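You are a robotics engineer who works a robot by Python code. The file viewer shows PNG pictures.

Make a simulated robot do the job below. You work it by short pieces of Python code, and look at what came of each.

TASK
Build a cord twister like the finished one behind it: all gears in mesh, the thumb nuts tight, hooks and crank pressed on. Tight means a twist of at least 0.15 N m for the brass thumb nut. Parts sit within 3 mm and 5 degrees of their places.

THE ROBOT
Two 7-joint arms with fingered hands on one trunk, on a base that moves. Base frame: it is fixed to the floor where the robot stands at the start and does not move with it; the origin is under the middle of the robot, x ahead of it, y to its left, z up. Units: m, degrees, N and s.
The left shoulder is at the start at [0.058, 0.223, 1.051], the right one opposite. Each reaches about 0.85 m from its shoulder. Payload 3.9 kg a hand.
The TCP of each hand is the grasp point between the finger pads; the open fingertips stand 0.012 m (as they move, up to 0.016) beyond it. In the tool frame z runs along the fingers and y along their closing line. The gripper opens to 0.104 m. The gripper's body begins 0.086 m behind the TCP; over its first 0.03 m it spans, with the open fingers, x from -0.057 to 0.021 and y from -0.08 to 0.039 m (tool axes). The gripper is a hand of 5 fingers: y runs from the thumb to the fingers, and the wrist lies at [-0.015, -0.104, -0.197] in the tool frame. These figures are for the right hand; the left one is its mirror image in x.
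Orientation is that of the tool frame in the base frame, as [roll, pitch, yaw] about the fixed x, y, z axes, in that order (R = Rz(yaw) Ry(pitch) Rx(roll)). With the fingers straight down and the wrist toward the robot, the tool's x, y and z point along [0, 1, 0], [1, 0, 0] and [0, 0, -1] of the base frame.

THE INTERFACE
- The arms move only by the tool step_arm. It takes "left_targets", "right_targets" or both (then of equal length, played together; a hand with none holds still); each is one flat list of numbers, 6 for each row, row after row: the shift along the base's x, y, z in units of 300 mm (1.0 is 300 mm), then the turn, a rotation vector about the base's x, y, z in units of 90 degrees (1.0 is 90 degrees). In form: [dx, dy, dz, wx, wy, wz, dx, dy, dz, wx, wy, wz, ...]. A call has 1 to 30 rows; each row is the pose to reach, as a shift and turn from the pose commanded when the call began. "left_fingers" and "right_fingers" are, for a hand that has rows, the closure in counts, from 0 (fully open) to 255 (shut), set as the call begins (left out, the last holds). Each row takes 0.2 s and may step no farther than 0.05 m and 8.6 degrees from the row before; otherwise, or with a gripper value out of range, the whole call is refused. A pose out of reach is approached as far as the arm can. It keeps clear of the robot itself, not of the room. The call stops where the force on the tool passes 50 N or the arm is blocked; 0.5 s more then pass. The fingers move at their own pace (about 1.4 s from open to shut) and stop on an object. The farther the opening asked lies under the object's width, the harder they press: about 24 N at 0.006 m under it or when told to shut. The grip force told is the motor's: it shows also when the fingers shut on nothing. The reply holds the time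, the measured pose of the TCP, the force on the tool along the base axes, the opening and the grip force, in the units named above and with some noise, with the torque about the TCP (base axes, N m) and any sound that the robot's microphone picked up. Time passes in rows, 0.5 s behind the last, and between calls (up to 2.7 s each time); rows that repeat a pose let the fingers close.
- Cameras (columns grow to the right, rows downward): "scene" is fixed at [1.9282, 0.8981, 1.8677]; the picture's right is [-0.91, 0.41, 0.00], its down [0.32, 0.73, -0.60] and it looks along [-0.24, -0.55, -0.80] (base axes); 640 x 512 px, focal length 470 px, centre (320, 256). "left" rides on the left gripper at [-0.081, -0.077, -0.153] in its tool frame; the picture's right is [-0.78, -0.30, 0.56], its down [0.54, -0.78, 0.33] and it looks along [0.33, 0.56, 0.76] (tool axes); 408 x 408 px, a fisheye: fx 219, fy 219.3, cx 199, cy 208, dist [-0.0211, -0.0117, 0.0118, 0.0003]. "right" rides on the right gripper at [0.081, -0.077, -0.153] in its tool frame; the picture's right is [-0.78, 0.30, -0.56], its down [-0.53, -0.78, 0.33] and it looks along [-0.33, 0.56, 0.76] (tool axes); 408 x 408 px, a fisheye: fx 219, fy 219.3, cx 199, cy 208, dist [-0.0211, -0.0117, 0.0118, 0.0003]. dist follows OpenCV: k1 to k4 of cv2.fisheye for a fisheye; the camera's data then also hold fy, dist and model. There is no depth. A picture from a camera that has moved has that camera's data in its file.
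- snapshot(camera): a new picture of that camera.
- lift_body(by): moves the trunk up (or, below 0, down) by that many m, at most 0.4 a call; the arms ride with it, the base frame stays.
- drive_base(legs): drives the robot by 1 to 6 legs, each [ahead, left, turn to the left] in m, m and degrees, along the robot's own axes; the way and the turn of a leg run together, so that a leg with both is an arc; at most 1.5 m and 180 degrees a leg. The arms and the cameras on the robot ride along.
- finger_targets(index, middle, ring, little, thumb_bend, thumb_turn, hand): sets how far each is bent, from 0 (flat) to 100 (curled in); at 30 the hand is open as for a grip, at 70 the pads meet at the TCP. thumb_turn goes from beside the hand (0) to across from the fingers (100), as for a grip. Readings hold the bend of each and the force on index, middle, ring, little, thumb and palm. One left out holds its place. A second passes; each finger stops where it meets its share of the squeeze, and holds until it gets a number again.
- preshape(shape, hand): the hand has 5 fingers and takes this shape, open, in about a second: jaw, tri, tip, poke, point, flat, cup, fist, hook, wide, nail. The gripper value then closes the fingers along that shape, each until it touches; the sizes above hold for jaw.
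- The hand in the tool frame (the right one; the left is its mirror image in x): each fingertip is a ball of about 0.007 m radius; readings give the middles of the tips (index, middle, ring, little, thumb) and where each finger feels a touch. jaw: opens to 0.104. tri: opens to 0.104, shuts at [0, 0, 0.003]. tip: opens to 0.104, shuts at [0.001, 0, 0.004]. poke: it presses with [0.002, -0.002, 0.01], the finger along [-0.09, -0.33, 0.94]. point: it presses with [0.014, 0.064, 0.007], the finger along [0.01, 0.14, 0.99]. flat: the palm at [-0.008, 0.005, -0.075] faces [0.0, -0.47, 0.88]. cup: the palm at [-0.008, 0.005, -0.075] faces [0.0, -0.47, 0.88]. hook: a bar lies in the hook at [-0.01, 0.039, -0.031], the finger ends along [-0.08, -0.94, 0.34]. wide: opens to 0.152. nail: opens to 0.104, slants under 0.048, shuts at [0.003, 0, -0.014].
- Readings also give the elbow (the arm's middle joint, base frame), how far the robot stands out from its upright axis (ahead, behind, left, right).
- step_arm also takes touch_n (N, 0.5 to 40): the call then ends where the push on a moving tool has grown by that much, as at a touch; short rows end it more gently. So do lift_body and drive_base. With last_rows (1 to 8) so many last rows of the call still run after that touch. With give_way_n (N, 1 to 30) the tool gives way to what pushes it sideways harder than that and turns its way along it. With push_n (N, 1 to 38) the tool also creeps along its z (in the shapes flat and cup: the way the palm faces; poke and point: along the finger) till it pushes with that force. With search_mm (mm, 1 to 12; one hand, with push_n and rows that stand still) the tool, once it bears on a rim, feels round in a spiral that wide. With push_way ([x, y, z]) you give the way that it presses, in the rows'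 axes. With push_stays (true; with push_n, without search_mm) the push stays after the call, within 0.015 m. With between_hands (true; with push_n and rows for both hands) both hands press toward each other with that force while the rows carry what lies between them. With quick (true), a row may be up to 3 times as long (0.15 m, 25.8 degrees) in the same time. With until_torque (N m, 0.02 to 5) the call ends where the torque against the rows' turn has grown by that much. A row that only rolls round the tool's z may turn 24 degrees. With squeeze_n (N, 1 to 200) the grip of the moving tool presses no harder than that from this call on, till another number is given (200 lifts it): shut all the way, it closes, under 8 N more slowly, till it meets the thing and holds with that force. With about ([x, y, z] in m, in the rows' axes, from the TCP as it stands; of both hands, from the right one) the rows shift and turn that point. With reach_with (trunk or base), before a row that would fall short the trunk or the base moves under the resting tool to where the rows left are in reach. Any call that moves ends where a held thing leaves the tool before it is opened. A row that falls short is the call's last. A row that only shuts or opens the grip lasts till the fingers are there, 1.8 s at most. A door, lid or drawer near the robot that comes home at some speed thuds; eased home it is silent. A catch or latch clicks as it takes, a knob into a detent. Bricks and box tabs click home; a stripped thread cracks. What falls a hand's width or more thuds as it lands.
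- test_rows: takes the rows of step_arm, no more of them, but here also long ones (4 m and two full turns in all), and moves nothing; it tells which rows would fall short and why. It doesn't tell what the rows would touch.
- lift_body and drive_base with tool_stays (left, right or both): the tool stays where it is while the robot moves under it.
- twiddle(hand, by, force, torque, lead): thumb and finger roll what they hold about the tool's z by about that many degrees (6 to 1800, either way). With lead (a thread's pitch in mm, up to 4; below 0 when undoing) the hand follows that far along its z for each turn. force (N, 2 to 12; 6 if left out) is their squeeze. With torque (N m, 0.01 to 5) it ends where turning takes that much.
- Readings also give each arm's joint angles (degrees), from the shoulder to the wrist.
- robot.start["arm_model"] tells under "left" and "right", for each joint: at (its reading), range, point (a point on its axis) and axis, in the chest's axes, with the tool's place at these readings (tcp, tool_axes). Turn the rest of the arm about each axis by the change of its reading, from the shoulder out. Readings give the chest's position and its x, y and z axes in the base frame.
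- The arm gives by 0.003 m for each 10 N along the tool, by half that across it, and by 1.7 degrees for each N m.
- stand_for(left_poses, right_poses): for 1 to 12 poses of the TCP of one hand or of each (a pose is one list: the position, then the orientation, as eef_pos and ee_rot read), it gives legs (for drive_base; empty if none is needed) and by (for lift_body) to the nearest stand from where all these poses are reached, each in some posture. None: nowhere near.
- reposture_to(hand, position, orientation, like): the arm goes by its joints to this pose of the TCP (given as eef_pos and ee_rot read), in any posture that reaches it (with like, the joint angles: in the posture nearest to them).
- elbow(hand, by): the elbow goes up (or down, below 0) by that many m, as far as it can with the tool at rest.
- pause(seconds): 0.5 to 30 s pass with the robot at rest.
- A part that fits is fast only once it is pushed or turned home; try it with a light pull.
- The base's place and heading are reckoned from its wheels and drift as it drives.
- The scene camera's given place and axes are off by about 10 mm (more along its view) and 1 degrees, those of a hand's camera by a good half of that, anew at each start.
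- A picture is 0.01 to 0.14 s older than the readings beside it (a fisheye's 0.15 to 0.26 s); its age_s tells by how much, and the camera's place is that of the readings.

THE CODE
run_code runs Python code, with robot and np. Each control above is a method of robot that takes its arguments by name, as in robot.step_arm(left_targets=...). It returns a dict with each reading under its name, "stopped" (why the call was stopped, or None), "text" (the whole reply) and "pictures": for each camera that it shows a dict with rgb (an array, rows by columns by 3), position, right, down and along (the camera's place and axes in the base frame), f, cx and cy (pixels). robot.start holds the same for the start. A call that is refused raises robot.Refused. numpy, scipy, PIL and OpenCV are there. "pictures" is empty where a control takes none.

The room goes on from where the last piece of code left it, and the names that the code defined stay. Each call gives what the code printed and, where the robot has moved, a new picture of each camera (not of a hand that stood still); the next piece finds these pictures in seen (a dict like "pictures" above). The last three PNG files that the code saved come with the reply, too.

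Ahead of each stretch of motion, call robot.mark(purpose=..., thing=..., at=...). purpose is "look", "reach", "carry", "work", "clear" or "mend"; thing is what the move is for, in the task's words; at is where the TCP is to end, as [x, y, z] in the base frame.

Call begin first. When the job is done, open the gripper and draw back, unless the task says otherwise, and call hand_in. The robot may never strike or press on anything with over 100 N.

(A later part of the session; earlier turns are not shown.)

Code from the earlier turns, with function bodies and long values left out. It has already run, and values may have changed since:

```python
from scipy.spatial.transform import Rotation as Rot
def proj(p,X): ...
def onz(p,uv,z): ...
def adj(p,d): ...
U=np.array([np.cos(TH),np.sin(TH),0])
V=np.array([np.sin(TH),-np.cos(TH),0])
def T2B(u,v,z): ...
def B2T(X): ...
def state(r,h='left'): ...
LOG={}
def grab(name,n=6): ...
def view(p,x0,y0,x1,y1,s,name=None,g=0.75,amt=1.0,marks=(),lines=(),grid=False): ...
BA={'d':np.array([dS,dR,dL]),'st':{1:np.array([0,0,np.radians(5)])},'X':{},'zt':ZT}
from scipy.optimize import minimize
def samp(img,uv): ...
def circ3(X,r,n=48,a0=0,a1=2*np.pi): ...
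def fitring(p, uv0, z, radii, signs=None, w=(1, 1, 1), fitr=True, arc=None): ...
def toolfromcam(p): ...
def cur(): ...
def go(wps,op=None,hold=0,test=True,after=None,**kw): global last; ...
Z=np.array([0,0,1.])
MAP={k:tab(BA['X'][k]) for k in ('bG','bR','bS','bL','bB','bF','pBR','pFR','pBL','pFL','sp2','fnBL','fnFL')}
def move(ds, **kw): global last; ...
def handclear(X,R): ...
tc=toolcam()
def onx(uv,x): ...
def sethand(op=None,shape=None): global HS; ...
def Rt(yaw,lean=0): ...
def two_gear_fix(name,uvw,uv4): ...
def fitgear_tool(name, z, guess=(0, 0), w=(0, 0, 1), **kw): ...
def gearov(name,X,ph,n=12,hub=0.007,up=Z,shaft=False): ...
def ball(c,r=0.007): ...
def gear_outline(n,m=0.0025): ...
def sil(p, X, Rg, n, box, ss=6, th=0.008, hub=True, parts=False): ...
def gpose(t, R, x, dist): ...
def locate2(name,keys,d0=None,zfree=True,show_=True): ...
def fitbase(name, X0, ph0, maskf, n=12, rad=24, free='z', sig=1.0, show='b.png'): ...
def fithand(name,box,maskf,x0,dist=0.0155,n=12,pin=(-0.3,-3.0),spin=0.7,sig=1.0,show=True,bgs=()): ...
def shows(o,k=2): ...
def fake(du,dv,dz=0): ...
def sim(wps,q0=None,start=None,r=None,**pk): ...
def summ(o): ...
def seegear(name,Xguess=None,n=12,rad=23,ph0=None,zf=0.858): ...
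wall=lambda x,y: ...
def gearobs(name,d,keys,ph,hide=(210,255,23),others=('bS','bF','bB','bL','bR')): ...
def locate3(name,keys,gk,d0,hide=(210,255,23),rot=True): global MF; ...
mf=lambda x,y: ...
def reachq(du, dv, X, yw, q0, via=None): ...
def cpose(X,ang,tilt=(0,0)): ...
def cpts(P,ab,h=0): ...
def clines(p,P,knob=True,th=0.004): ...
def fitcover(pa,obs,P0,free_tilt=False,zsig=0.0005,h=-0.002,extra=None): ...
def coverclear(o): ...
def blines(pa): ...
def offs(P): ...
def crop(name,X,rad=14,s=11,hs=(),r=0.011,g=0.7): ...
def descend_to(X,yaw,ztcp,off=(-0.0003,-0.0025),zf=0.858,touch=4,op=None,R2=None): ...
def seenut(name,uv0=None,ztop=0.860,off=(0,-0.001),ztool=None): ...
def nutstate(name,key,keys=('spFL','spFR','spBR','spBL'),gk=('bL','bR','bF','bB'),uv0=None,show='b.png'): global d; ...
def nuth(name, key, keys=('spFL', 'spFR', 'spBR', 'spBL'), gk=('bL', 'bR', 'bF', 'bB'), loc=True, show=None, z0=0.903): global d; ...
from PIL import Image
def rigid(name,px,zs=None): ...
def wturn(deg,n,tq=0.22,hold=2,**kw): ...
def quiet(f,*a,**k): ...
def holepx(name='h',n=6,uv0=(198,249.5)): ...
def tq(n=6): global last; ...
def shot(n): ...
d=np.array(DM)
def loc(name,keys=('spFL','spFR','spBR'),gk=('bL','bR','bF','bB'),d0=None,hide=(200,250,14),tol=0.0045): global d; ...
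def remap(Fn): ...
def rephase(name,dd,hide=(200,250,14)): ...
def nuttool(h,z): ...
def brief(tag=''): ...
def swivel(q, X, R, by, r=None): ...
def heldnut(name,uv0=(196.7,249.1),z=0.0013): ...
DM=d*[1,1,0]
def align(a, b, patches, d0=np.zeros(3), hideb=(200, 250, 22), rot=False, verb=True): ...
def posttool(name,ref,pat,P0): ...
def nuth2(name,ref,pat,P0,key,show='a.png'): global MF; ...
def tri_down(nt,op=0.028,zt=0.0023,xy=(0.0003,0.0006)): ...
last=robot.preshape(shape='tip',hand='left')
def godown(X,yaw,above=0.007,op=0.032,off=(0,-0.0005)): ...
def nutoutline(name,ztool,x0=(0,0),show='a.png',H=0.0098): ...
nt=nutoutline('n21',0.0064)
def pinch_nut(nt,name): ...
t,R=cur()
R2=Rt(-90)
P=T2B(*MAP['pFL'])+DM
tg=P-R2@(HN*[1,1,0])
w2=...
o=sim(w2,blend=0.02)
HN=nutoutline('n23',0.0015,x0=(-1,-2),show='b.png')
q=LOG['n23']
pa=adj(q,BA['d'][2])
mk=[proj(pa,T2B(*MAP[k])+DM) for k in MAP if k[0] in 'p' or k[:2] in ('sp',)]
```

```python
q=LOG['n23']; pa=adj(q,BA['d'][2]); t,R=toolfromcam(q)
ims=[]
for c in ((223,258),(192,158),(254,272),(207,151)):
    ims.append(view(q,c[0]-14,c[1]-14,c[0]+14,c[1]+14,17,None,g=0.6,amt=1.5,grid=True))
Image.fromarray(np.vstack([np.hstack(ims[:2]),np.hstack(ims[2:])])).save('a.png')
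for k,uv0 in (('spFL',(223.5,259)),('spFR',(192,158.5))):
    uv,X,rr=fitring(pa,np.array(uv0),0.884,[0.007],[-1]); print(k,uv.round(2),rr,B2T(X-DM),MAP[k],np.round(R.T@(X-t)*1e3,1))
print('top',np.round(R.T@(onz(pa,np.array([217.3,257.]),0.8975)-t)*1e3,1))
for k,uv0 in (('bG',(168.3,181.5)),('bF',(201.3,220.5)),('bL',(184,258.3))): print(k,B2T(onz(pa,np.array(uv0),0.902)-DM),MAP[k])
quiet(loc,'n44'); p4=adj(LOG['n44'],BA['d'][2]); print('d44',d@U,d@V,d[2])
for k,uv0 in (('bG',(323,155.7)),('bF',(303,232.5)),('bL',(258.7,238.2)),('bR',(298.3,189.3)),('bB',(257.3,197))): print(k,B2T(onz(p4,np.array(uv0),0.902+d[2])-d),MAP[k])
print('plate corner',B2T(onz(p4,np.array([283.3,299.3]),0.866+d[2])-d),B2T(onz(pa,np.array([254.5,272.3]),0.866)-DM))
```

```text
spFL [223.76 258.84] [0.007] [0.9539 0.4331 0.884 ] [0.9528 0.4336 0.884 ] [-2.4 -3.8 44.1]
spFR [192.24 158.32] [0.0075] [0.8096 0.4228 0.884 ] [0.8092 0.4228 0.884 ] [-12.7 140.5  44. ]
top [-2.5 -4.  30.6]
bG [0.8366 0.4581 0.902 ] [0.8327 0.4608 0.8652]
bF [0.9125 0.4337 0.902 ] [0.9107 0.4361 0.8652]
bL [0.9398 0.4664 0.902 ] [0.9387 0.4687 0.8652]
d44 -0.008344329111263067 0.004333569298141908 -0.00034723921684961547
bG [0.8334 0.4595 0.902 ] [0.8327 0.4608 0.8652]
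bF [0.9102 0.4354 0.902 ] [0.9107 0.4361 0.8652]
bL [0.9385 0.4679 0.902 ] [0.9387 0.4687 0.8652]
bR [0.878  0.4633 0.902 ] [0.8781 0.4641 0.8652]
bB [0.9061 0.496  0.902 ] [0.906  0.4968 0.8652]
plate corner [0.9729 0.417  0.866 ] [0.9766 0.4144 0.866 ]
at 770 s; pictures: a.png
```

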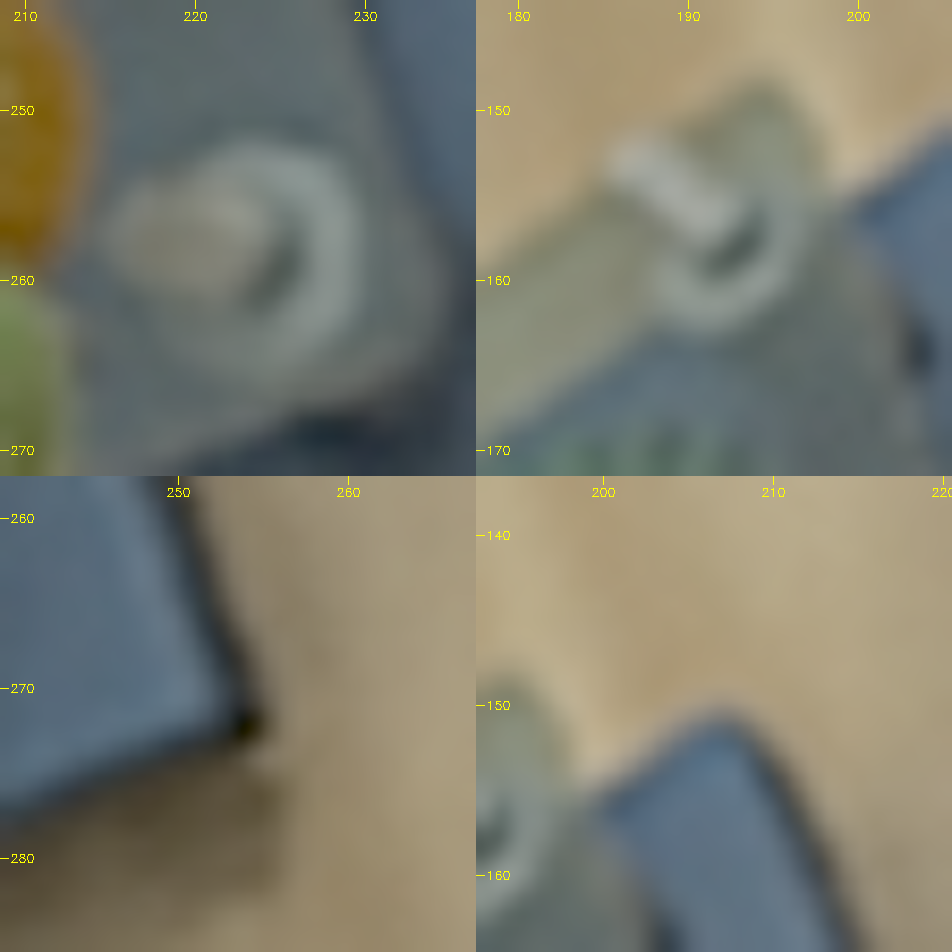

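```python
PFL=t+R@np.array([-0.0022,-0.0036,0.031]); pa=adj(LOG['n23'],BA['d'][2]); dz=-0.0004
patF=[(onz(pa,np.array([249,268.]),0.865+dz),0.012),(onz(pa,np.array([192.2,158.3]),0.884+dz),0.009),(onz(pa,np.array([190,182.]),0.876+dz),0.014),(onz(pa,np.array([206,156.]),0.865+dz),0.012),(onz(pa,np.array([288,307.]),0.855+dz),0.014),(onz(pa,np.array([226,217.]),0.866+dz),0.01),(onz(pa,np.array([222,328.]),0.855+dz),0.014)]
t,R=cur(); s_=R@np.array([-0.0012,-0.0015,0.0152])
quiet(move,[s_*a for a in (0.35,0.7,0.92,1,1)]); brief('near')
Xn=heldnut('n24',(198.2,250.4)); pt=posttool('n24','n23',patF,PFL)
t,R=toolfromcam(LOG['n24']); pb=adj(LOG['n24'],BA['d'][2]); P=t+R@pt
view(LOG['n24'],180,225,240,285,15,'b.png',g=0.6,amt=1.5,grid=True,marks=[proj(pb,P)],lines=[proj(pb,circ3(P-Z*0.0135,0.007))])
```

```text
near t 771.2 None tcp [0.941  0.4395 0.915 ] yaw -90.2 M [-0.02, 0.0, -0.01] Ftool [-0.7  0.3  0.3]  ff [4.9, 0.0, 5.1] idx [ 0.3 13.1  4. ] mid [  9.4  -1.7 -57.3] th [ -0.2 -17.9   3.5]  [[-0.001, 0.0077, 0.0035], -, -, -, [-0.0004, -0.0123, 0.003]]
nut hole [198.23 250.41] [-1.1 -2.1  1.3]
align [-1.45 -0.61  1.23] [0.99 0.89 0.98 0.99 0.94 0.95 0.97]
post top in tool [-0.7 -2.2 16.9]
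at 771 s; pictures: scene, left, b.png
```

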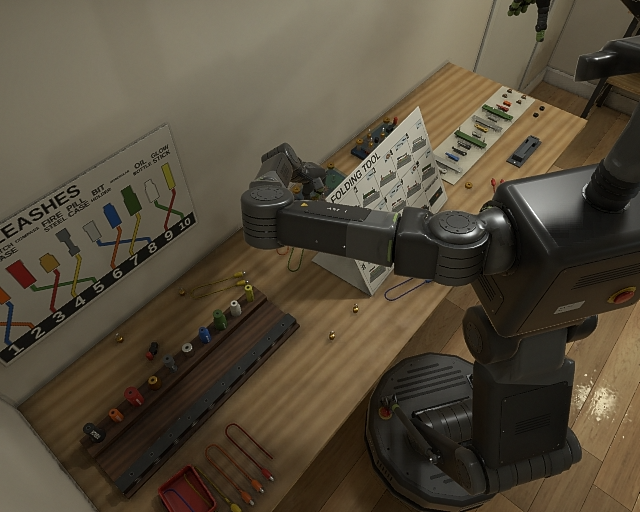

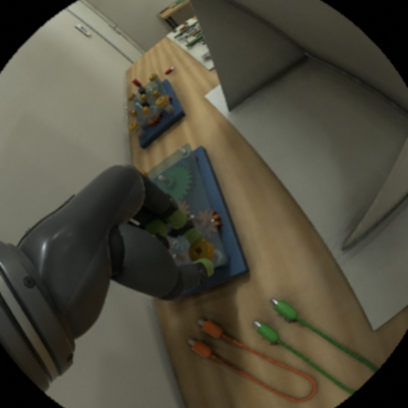

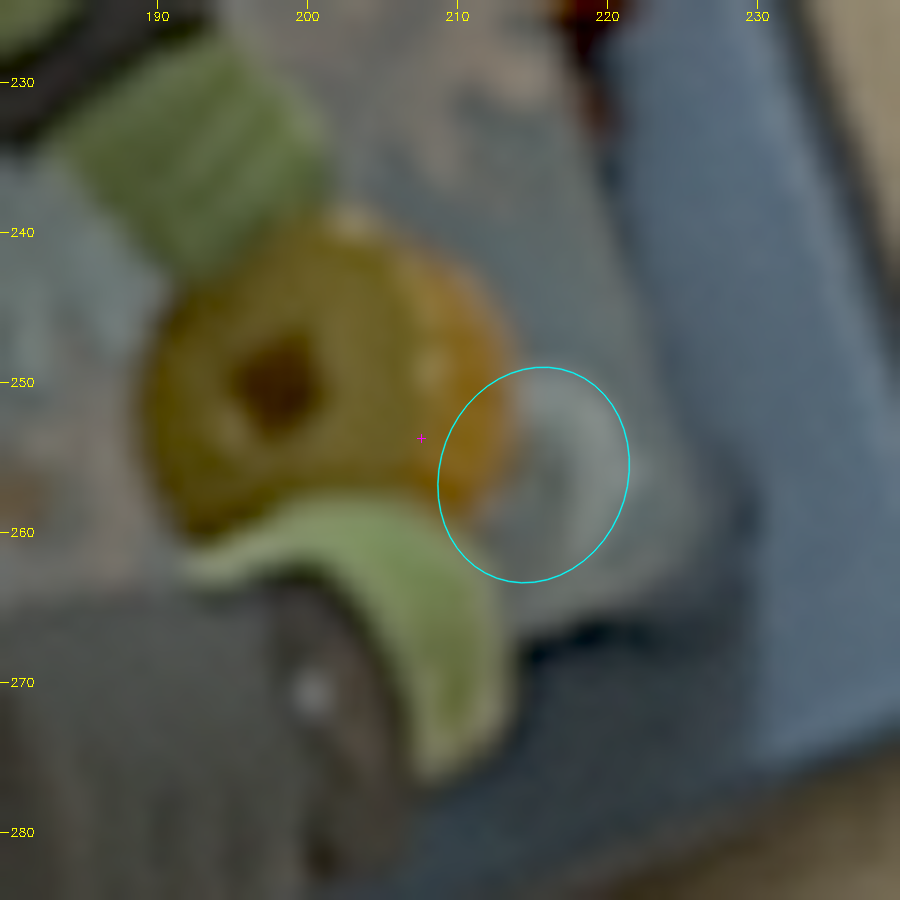

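```python
t,R=cur(); s_=R@np.array([0.0003,0,0])
quiet(move,[s_]*9,push_n=2.5); brief('set')
Xn=heldnut('n25',(198.2,250.4)); pt=posttool('n25','n23',patF,PFL)
view(LOG['n25'],175,220,235,280,15,'b.png',g=0.6,amt=1.5,grid=True)
```

```text
set t 773.2 None tcp [0.9423 0.4391 0.9076] yaw -90.2 M [0.03, -0.01, -0.01] Ftool [-1.9 -1.9 -2.8] [-0.7 -0.5 -0.3] ff [4.6, 0.0, 6.2] idx [-0.7 12.9  4.5] mid [  9.4  -1.7 -57.3] th [ -0.2 -17.9   3.5]  [[-0.0014, 0.0078, 0.0036], -, -, -, [0.0003, -0.0125, 0.003]]
nut hole [198.61 249.92] [-1.6 -1.9  1.3]
align [-0.01  0.28  1.42] [0.99 0.86 0.97 0.99 0.97 0.96 0.98]
post top in tool [-1.1 -1.9  9. ]
at 773 s; pictures: scene, left, b.png
```

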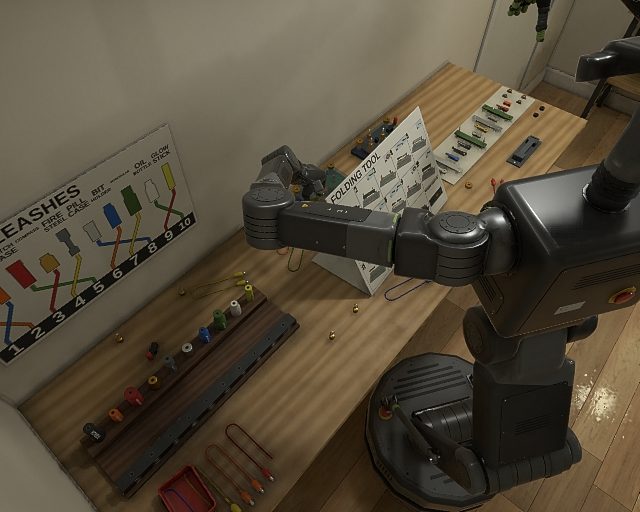

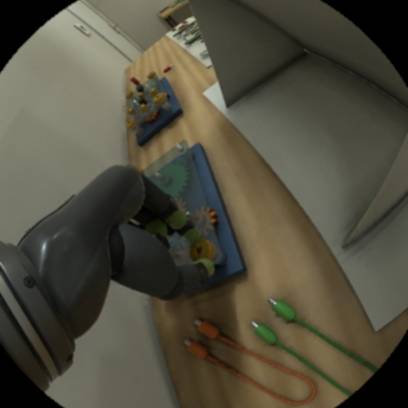

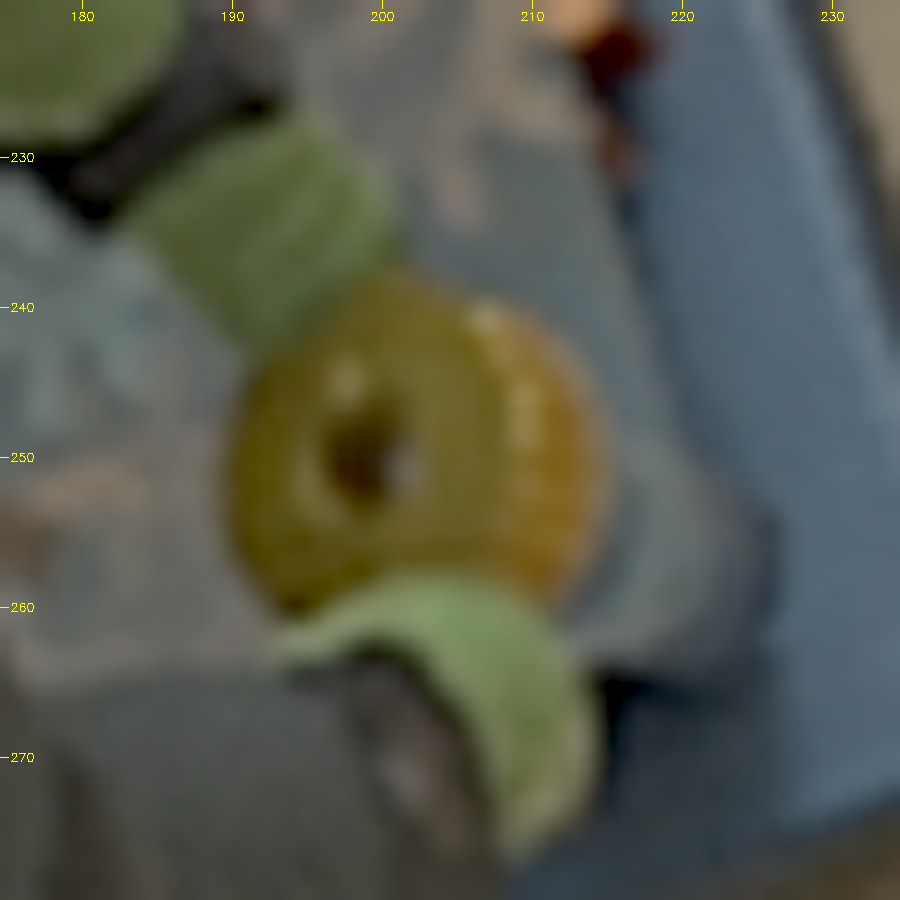

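```python
t,R=cur(); robot.mark(purpose='work',thing='brass thumb nut',at=[float(x) for x in t-Z*0.003])
last=robot.twiddle(hand='left',by=1050,force=6,lead=0.8); state(last); print(last['left_fingertips'][0],last['left_fingertips'][4])
nuth2('n26','n23',patF,PFL,'FL')
```

```text
t 832.5 stopped None | tcp [0.9421 0.4386 0.905 ] yaw -90.2 tilt 0.40 elbow [1.261 0.274 1.226] q [75.6, 58.4, -100.5, 76.0, 121.5, -39.8, -56.8] clear sign 55 wall 50 chest z 1.2763
   F(u,v,z) [-0.1 -0.3 -0.4] M [-0.03, 0.02, -0.01] open 0.0237 grip 0.1 ff [0.0, 0.1, 0.0, 0.0, 0.0, 0.0] bend [61.0, 94.0, 96.0, 97.0, 59.0, 100.0]
    ['fingers rolled: 1048.0', 'strokes: 30']
[-0.0013, 0.017, 0.0045] [-0.0003, -0.0219, 0.0029]
align [-0.65 -1.64  0.15] [0.99 0.89 0.98 0.99 0.95 0.92 0.98]
post top in tool [-1.2 -1.9  6.2]
nut top z 0.9011 lateral -0.6 tool [-1.6 -1.5  2.6] score 0.233
at 833 s; pictures: scene, left, a.png
```

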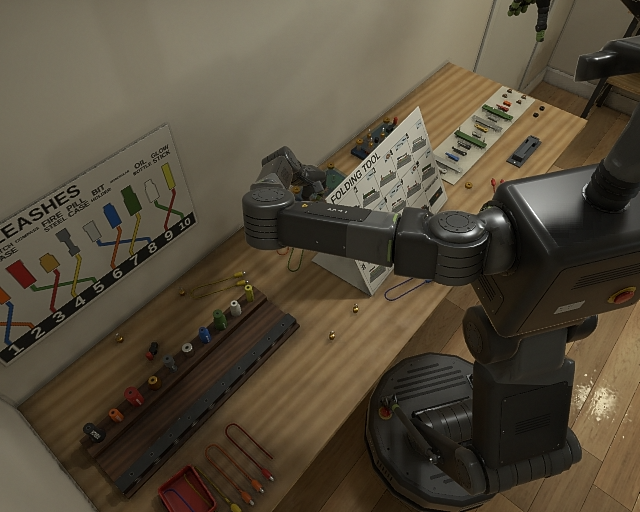

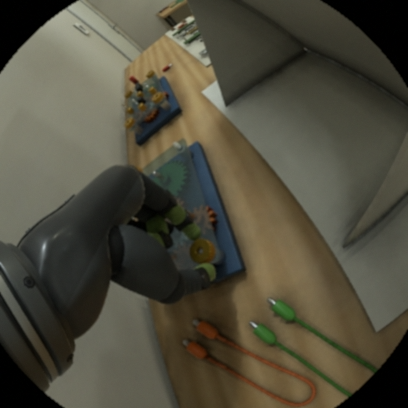

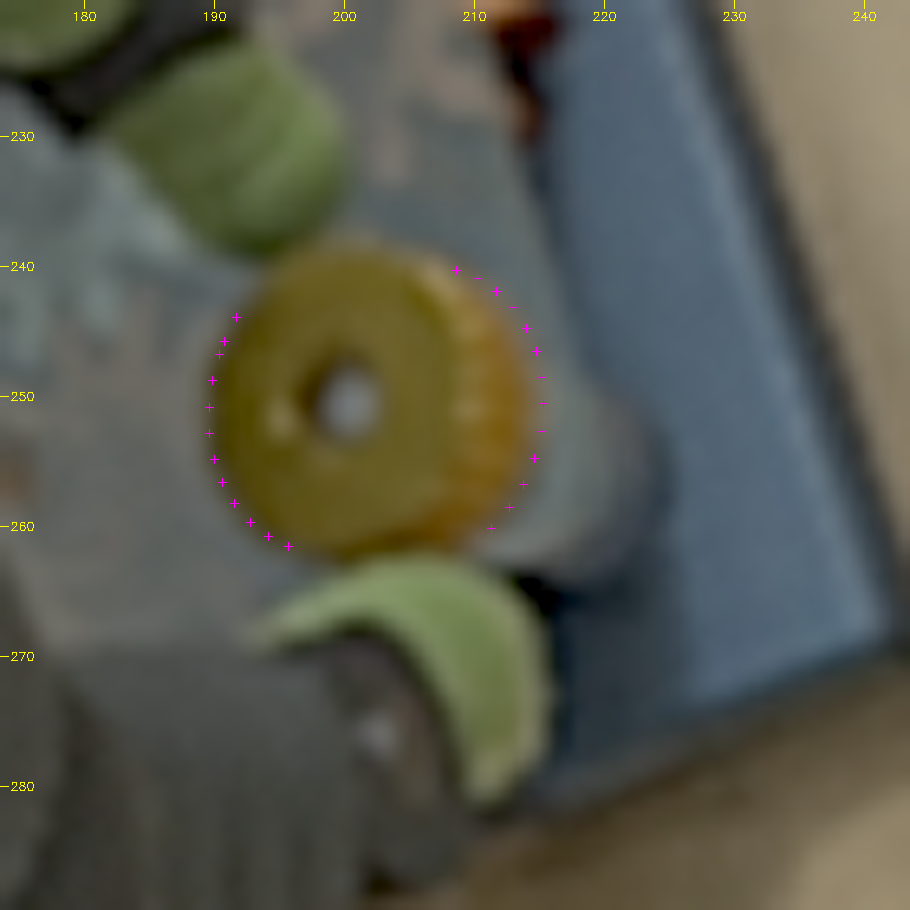

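```python
t,R=cur(); R2=Rt(-71); tg=t+Z*0.019
sethand(0.104,'tri'); print(handclear(tg,R2)); sethand(0.03,'tri'); print(summ(sim([(t+Z*0.014,R),(tg,R2),(t,R2),(t,Rt(-120))])))
robot.mark(purpose='reach',thing='brass thumb nut',at=[float(x) for x in t])
rows=[np.r_[Z*z_,0,0,a] for z_,a in ((0.009,0),(0.016,6),(0.019,13),(0.019,19),(0.019,19))]
quiet(move,rows); brief('up')
last=robot.preshape(shape='tri',hand='left'); state(last)
grab('n27',8); e=align('n23','n27',patF,rot=True); t,R=toolfromcam(LOG['n27']); X=PFL+e+Z*0.0036; print(B2T(X),np.round(R.T@(X-t)*1e3,1))
pb=adj(LOG['n27'],BA['d'][2]); view(LOG['n27'],175,215,255,295,11,'b.png',g=0.6,amt=1.5,grid=True,marks=[proj(pb,X)])
nt=nutoutline('n27',0.021,x0=(-1.5,-1),show=None)
```

```text
(np.float64(0.02333709233763693), np.float64(0.057537697698463966))
sign 28 wall 3 self 296 err 0.000 lim 35 endq [ 73  49 -94  57 129 -65 -91]
up t 833.8 None tcp [0.9415 0.439  0.9238] yaw -71.4 M [0.01, 0.02, -0.01] Ftool [ 0.2 -0.2  0.1]  ff [0.0, 0.1, 0.1] idx [-0.1 18.4  4.6] mid [  8.3  -2.7 -46.7] th [ -0.1 -19.8   3. ] 
t 834.7 stopped None | tcp [0.9419 0.439  0.9239] yaw -71.5 tilt 0.41 elbow [1.276 0.272 1.255] q [84.6, 61.8, -111.4, 87.0, 102.1, -27.6, -19.6] clear sign 25 wall 55 chest z 1.2786
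   F(u,v,z) [ 0.6  0.5 -0.8] M [-0.01, 0.01, 0.04] open 0.0975 grip 0.0 ff [0.0, 0.0, 0.0, 0.0, 0.1, 0.0] bend [32.0, 32.0, 95.0, 96.0, 33.0, 97.0]
align [1.4  0.21 0.1 ] [0.94 0.92 0.97 0.92 0.93 0.89 0.32]
[0.9467 0.438  0.9008] [ 0.1 -3.6 21.4]
outline [ 0.1 -2.5 21. ] score 0.21 hole px [209.3 255.2]
at 835 s; pictures: scene, left, b.png
```

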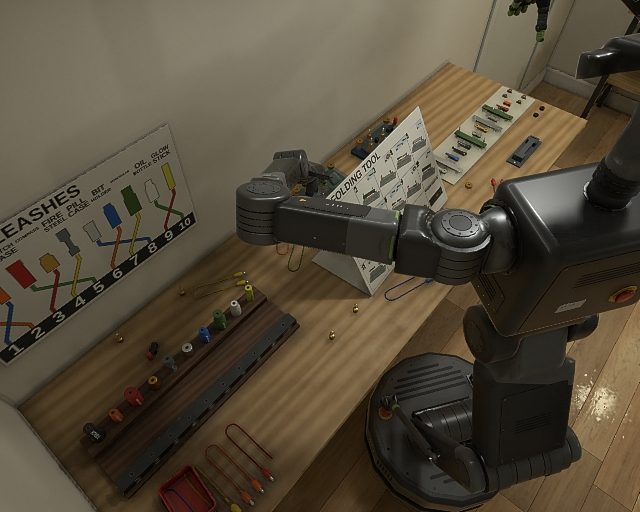

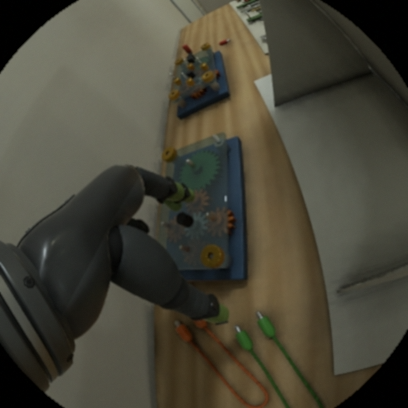

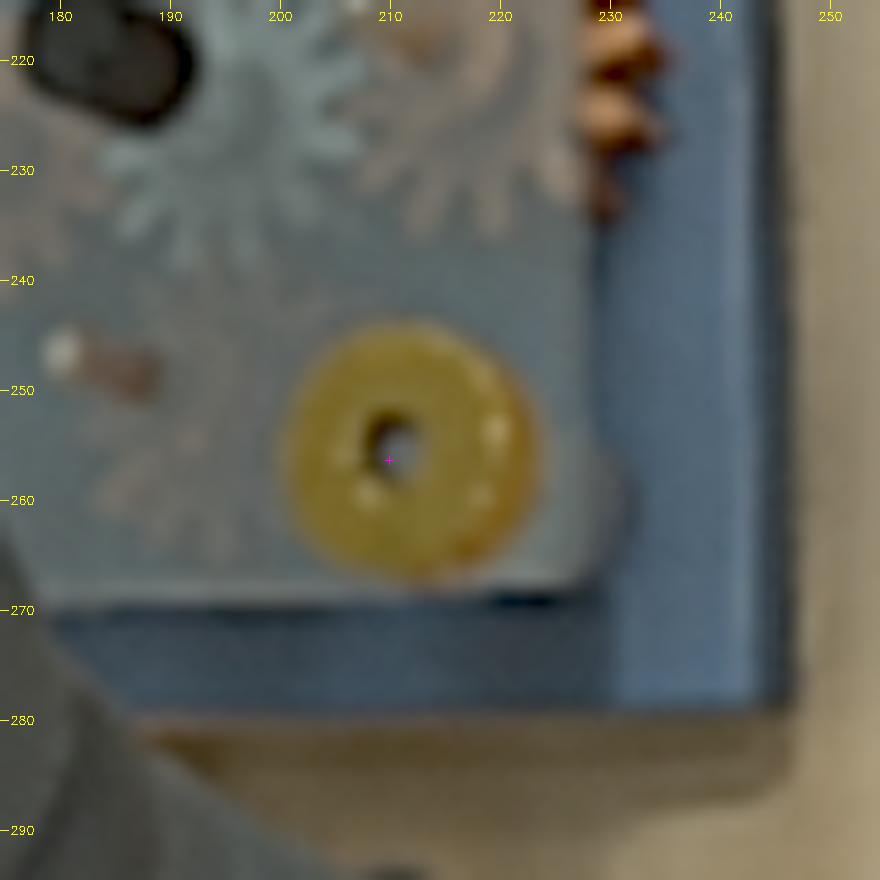

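```python
tri_down(np.array([-0.0003,-0.0026,0.0214]),zt=0.0021,xy=(0.0002,0.0004))
grab('n28',8); nt=nutoutline('n28',0.002)
```

```text
down t 838.1 None tcp [0.9442 0.4378 0.9039] yaw -71.5 M [0.0, 0.0, 0.02] Ftool [ 0.  -0.2  0.2]  ff [0.1, 0.0, 0.1] idx [-8.2 21.   4.2] mid [ 8.8 21.3  5.4] th [  0.4 -22.3   3.2] 
outline [-0.8  0.4  2. ] score 0.22 hole px [197.6 248.2]
at 838 s; pictures: scene, left, a.png
```

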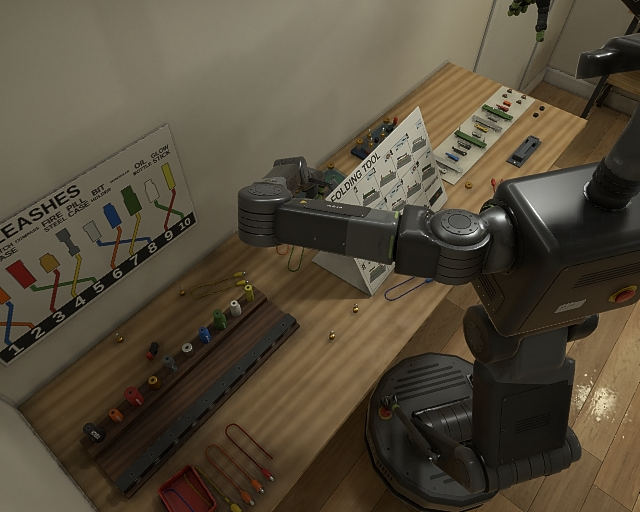

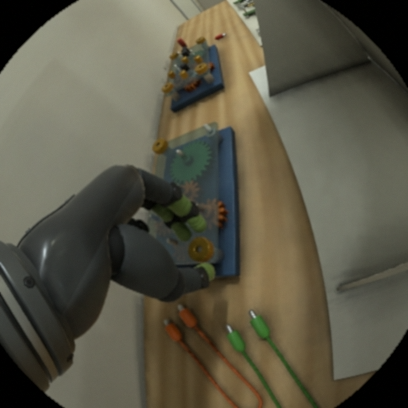

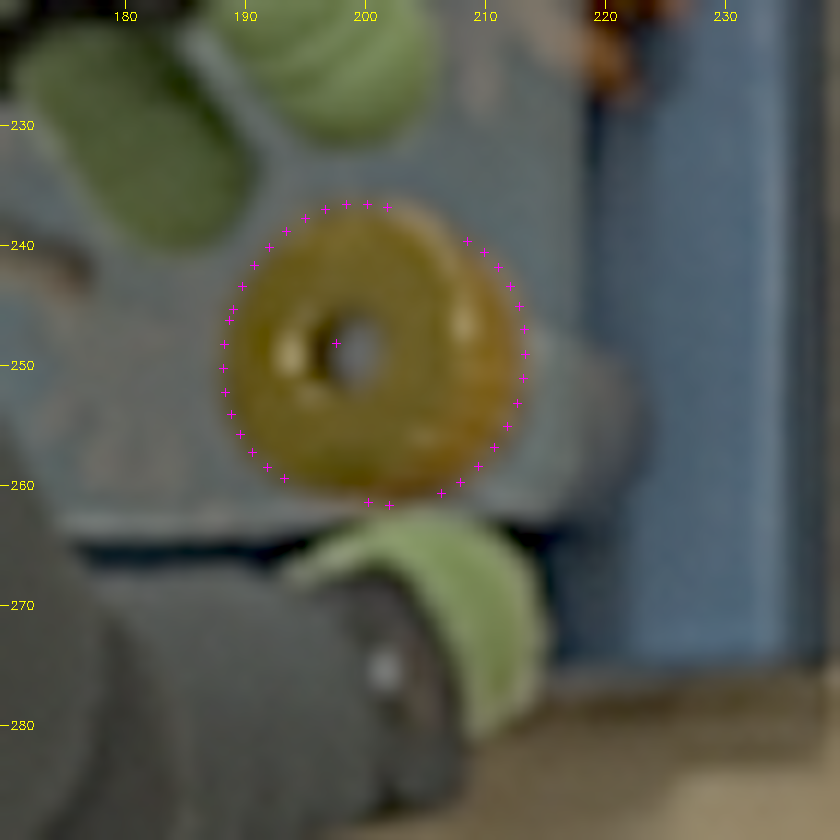

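```python
t,R=cur(); s_=R@np.array([-0.0007,0,0.0004])
robot.mark(purpose='work',thing='brass thumb nut',at=[float(x) for x in t+s_])
quiet(move,[s_]*3,left_fingers=255,squeeze_n=200); mz,F,tp=brief('grip')
assert abs(F[0])<6 and last['left_opening']>0.008
quiet(move,[np.r_[0,0,0,0,0,-3*(i+1)] for i in range(16)],until_torque=0.19); brief('turn'); tq(3)
grab('n29',6); view(LOG['n29'],165,215,245,295,11,'a.png',g=0.6,amt=1.5,grid=True)
```

```text
grip t 839.6 None tcp [0.946  0.4357 0.9029] yaw -71.5 M [-0.01, 0.01, 0.01] Ftool [-0.3 -1.9  1.3] [-1.  -1.9 -0.6] ff [12.4, 10.7, 17.4] idx [-9.5  8.   4.6] mid [9.1 8.9 3.2] th [  0.4 -10.4   2.3]  [[-0.0074, 0.0059, 0.0041], [0.0068, 0.0085, 0.005], -, -, [-0.0005, -0.0087, 0.0015]]
Traceback (most recent call last):
  File "code270", line 4, in <module>
    assert abs(F[0])<6 and last['left_opening']>0.008
           ^^^^^^^^^^^^^^^^^^^^^^^^^^^^^^^^^^^^^^^^^^
AssertionError
at 840 s; pictures: scene, left
```

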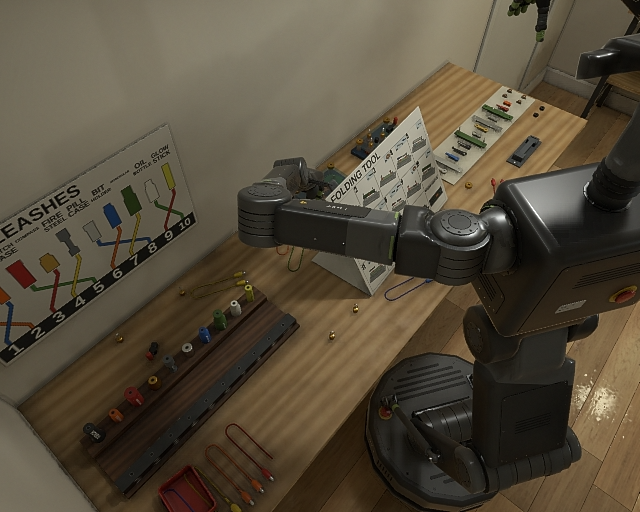

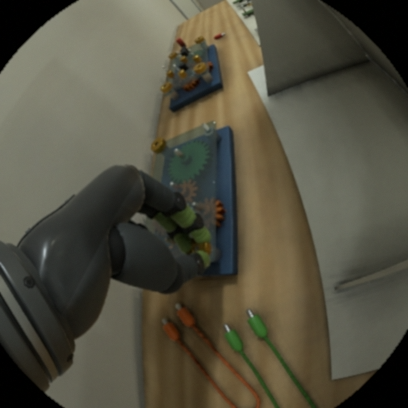

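```python
state(last); grab('n29',8); view(LOG['n29'],165,215,245,295,11,'a.png',g=0.6,amt=1.5,grid=True)
```

```text
t 839.6 stopped None | tcp [0.946  0.4357 0.9029] yaw -71.5 tilt 0.50 elbow [1.27  0.27  1.247] q [81.5, 61.1, -111.0, 85.6, 102.6, -25.5, -21.3] clear sign 33 wall 59 chest z 1.2801
   F(u,v,z) [ 1.7 -0.9 -1.3] M [-0.01, 0.01, 0.01] open 0.0058 grip 22.7 ff [12.4, 10.7, 0.0, 0.1, 17.4, 0.0] bend [70.0, 70.0, 99.0, 99.0, 67.0, 100.0]
    ["left joints allow a turn about the tool's z of: [100.0, 0.0]", 'left_mean force: [0.87, 1.93, 0.64]', 'left_touch: [[-0.0074, 0.0059, 0.0041], [0.0068, 0.0085, 0.005], -, -, [-0.0005, -0.0087, 0.0015]]']
at 840 s; pictures: a.png
```

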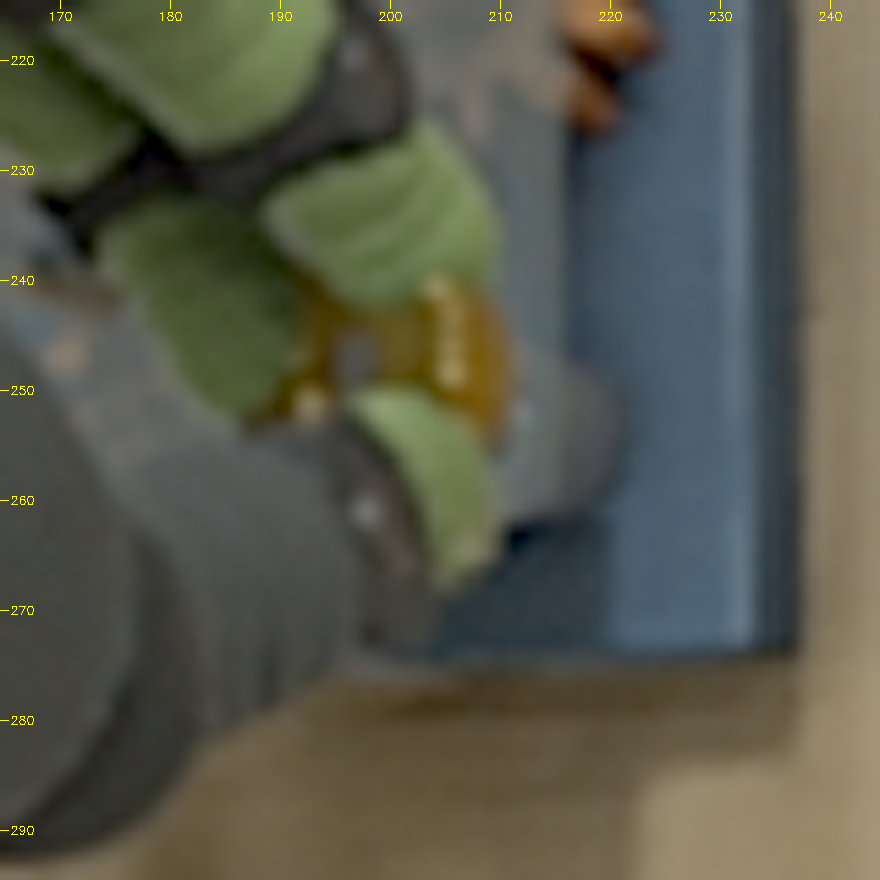

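```python
print(robot.test_rows(left_targets=[float(x) for i in range(15) for x in (0,0,0,0,0,-3*(i+1)/90)])['text'][:300])
quiet(move,[np.r_[0,0,0,0,0,-3*(i+1)] for i in range(15)],until_torque=0.19); brief('turn'); tq(3)
grab('n29b',6); view(LOG['n29b'],165,215,245,295,11,'a.png',g=0.6,amt=1.5,grid=True)
```

```text
every row is in reach
left fingertips at the last pose, as now bent (base frame): [[1.495, 0.021, 0.899], [1.493, 0.003, 0.901], [1.504, -0.015, 0.967], [1.505, -0.026, 0.971], [1.511, 0.01, 0.901]]
turn t 843.3 None tcp [0.9434 0.4348 0.9051] yaw -116.4 M [0.0, -0.04, 0.02] Ftool [-3.2  1.  -3.3]  ff [0.0, 1.5, 0.1] idx [-9.7  8.3  5.2] mid [ 9.7 -9.  -5.3] th [-13.3   3.7  -1.5]  [-, [0.011, -0.0051, 0.0018], -, -, -]
Mz [0.01 0.06 0.05] mean 0.040 F [-3.2  1.6 -2.9] ff [0.  1.3 0. ]
at 845 s; pictures: scene, left, a.png
```

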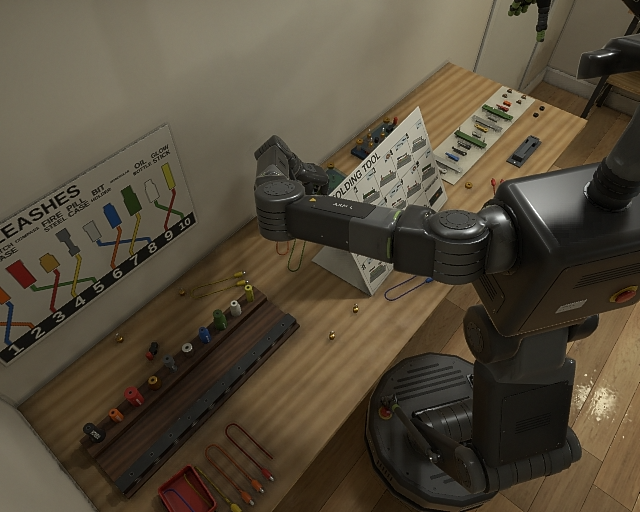

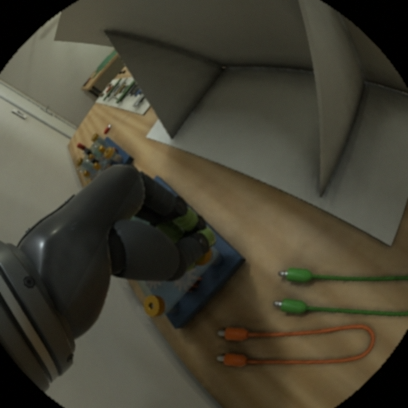

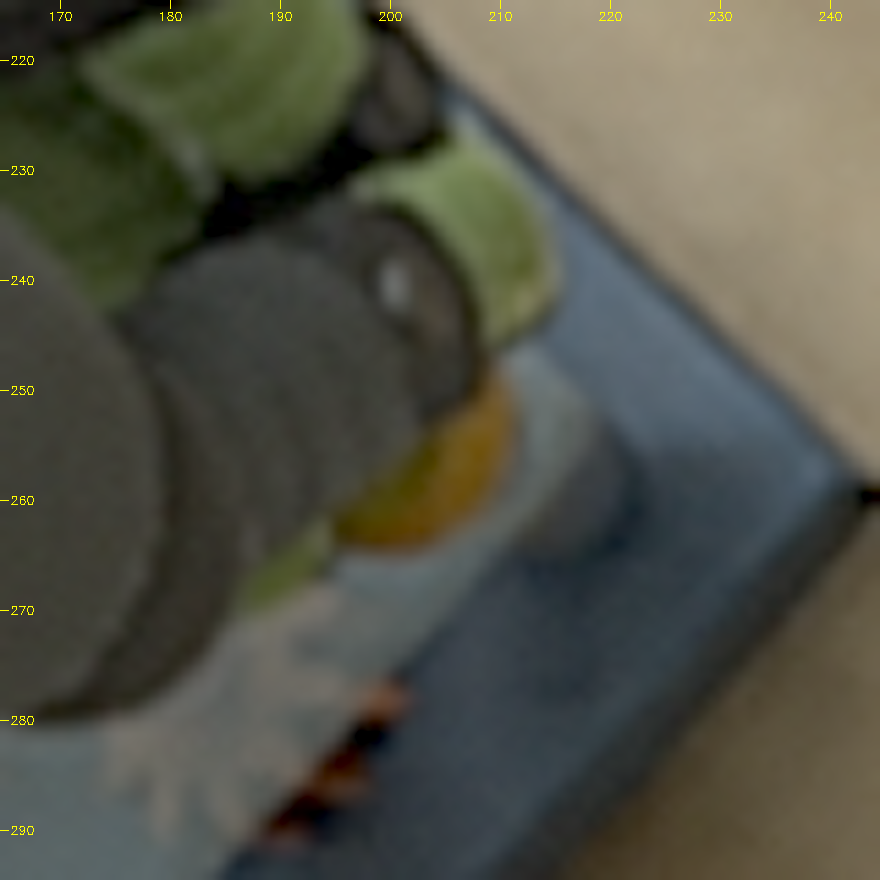

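```python
t,R=cur(); robot.mark(purpose='mend',thing='brass thumb nut',at=[float(x) for x in t+Z*0.012])
rows=[np.r_[Z*z_,0,0,a] for z_,a in ((0.008,0),(0.014,0),(0.014,0),(0.014,7),(0.014,15),(0.014,23),(0.014,31),(0.014,38),(0.014,42),(0.014,42))]
quiet(move,rows,op=0.029); brief('up')
grab('n2a',8); e=align('n23','n2a',patF,rot=True); t,R=toolfromcam(LOG['n2a']); X=PFL+e+Z*0.0036; pt=R.T@(X-t); print(B2T(X),np.round(pt*1e3,1))
nt=nutoutline('n2a',pt[2],x0=pt[:2]*1e3)
```

```text
up t 847.1 None tcp [0.9451 0.4367 0.9181] yaw -74.1 M [-0.01, -0.01, -0.02] Ftool [-0.   0.2 -0. ]  ff [0.1, 0.0, 0.1] idx [-9.3 22.3  4.6] mid [ 9.6 21.4  4.1] th [  0.  -22.9   2.7] 
align [-0.56  0.72 -0.48] [0.94 0.91 0.97 0.94 0.92 0.92 0.94]
[0.9447 0.4385 0.9002] [ 1.7  0.3 15.5]
outline [ 1.3  1.3 15.5] score 0.22 hole px [203.9 251.1]
at 847 s; pictures: scene, left, a.png
```

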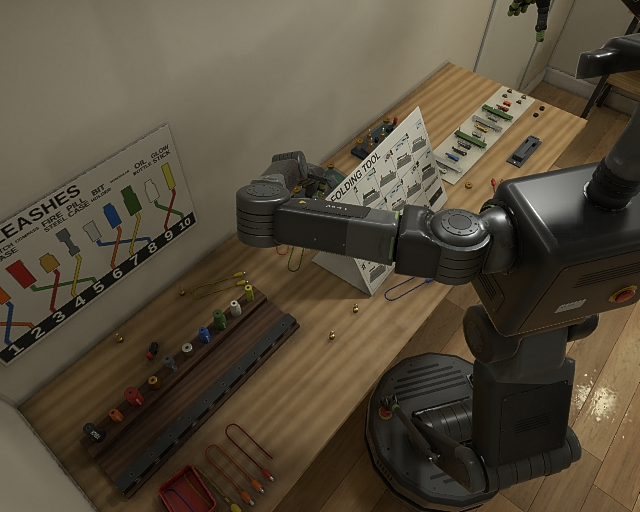

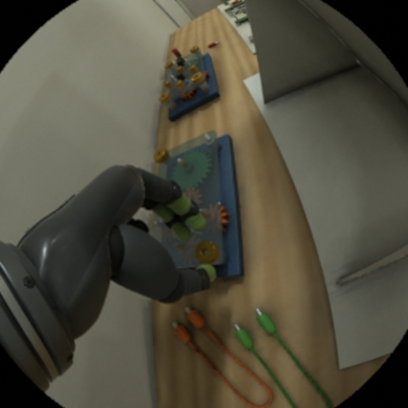

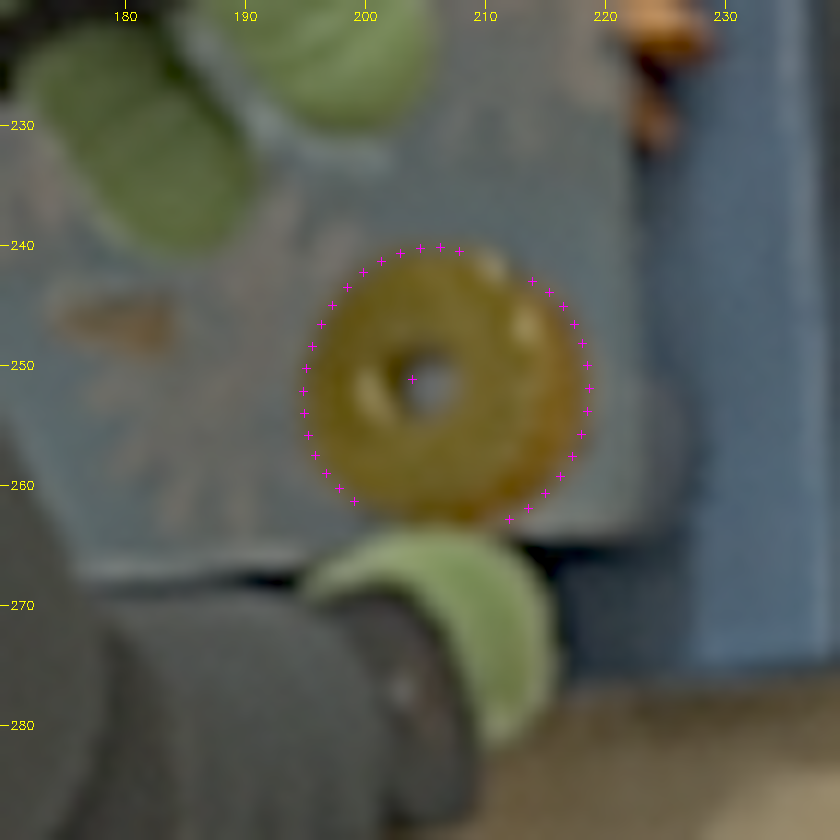

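```python
t,R=cur(); X=t+R@np.array([0.0012,0.0007,0.0155]); R2=Rt(-73)@Rot.from_euler('x',-4,degrees=True).as_matrix(); print((R2[:,1])[2])
tg=X-R2@np.array([0.0,0.0004,0.0008]); dl=tg-t; lat=dl*[1,1,0]; w=Rot.from_matrix(R2@R.T).as_rotvec()*180/np.pi; print(dl*1e3,w)
robot.mark(purpose='reach',thing='brass thumb nut',at=[float(x) for x in tg])
quiet(move,[np.r_[lat*a+Z*dl[2]*b,w*a] for a,b in ((0.5,0.2),(1,0.5),(1,0.8),(1,0.96),(1,1),(1,1))]); brief('down')
grab('n2b',8); nt=nutoutline('n2b',0.001)
```

```text
0.0697564737441253
[  0.5007  -1.0899 -14.7314] [-2.4505  3.1991  1.0833]
down t 848.4 None tcp [0.9448 0.438  0.9028] yaw -73.2 M [-0.01, -0.01, 0.0] Ftool [1.  0.3 0.2]  ff [0.1, 0.0, 0.0] idx [-9.3 22.3  4.6] mid [ 9.6 21.4  4.1] th [  0.  -22.9   2.7] 
outline [-1.   0.7  1. ] score 0.22 hole px [197.  247.5]
at 848 s; pictures: scene, left, a.png
```

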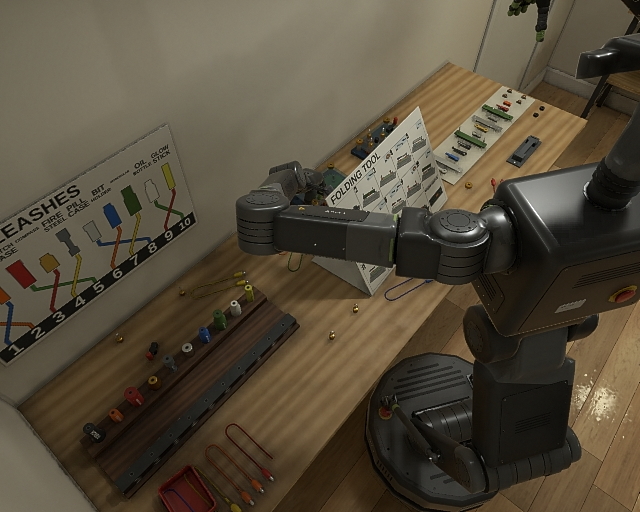

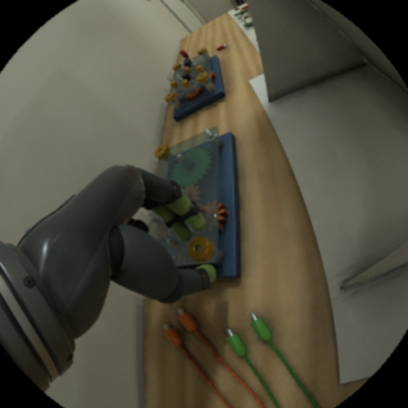

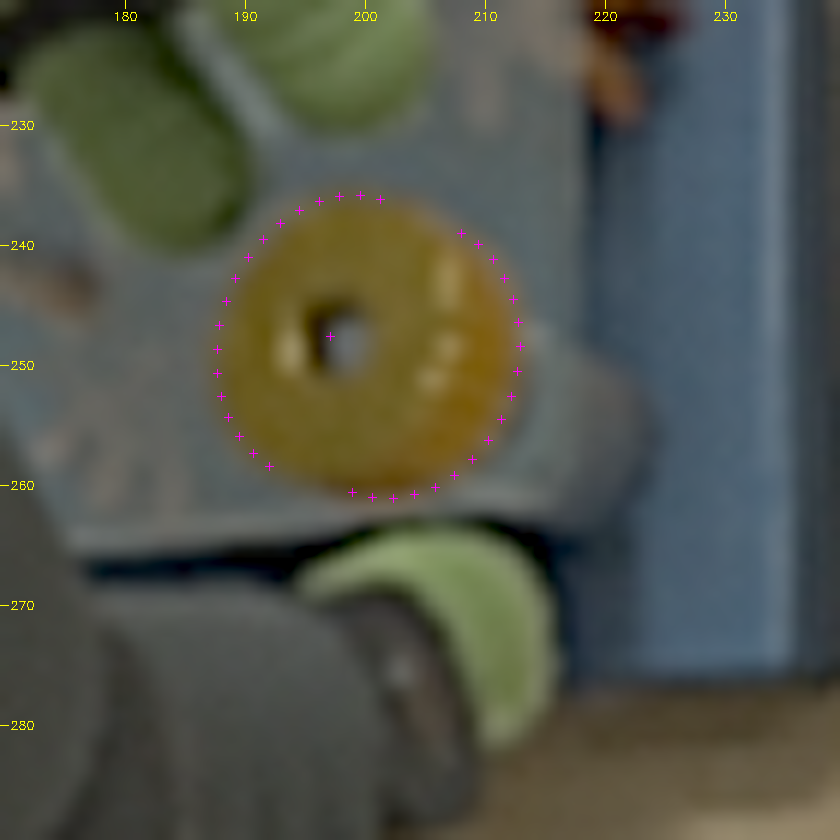

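```python
t,R=cur(); s_=R@np.array([-0.0008,0,0.0007])
robot.mark(purpose='work',thing='brass thumb nut',at=[float(x) for x in t+s_])
quiet(move,[s_]*3,left_fingers=255,squeeze_n=200); mz,F,tp=brief('grip')
def steps(n,deg=6):
    for i in range(n):
        quiet(move,[np.r_[0,0,0,0,0,-a] for a in (deg/2,deg)]); mz,F,tp=brief(i)
        if mz>=0.17 or abs(tp[4,0])>5 or np.abs(F).max()>6: break
    return tq(3)
steps(7)
grab('n2c',6); view(LOG['n2c'],165,215,245,295,11,'a.png',g=0.6,amt=1.5,grid=True)
```

```text
grip t 849.5 None tcp [0.9449 0.4373 0.903 ] yaw -73.3 M [-0.08, 0.03, 0.01] Ftool [ 1.4 -1.4 -6.5] [ 0.3 -0.1 -1.4] ff [0.5, 1.4, 0.2] idx [-10.4   8.6   5. ] mid [9.1 8.1 5.1] th [ -0.4 -13.6   5.1]  [[-0.0086, 0.006, 0.004], [0.0062, 0.0061, 0.0059], -, -, -]
0 t 850.6 None tcp [0.9509 0.429  0.8998] yaw -79.3 M [0.02, 0.04, -0.02] Ftool [-12.2 -13.8  -5.5]  ff [0.1, 9.5, 0.0] idx [-6.1  1.6  2.4] mid [  9.6 -10.6  -6.4] th [-1.4 -0.2 -0.4]  [-, [0.0083, -0.0024, -0.0038], -, -, -]
Mz [ 0.02 -0.01 -0.02] mean -0.003 F [ -8.4 -13.3  -4.3] ff [ 0.   6.6 24.9]
at 852 s; pictures: scene, left, a.png
```

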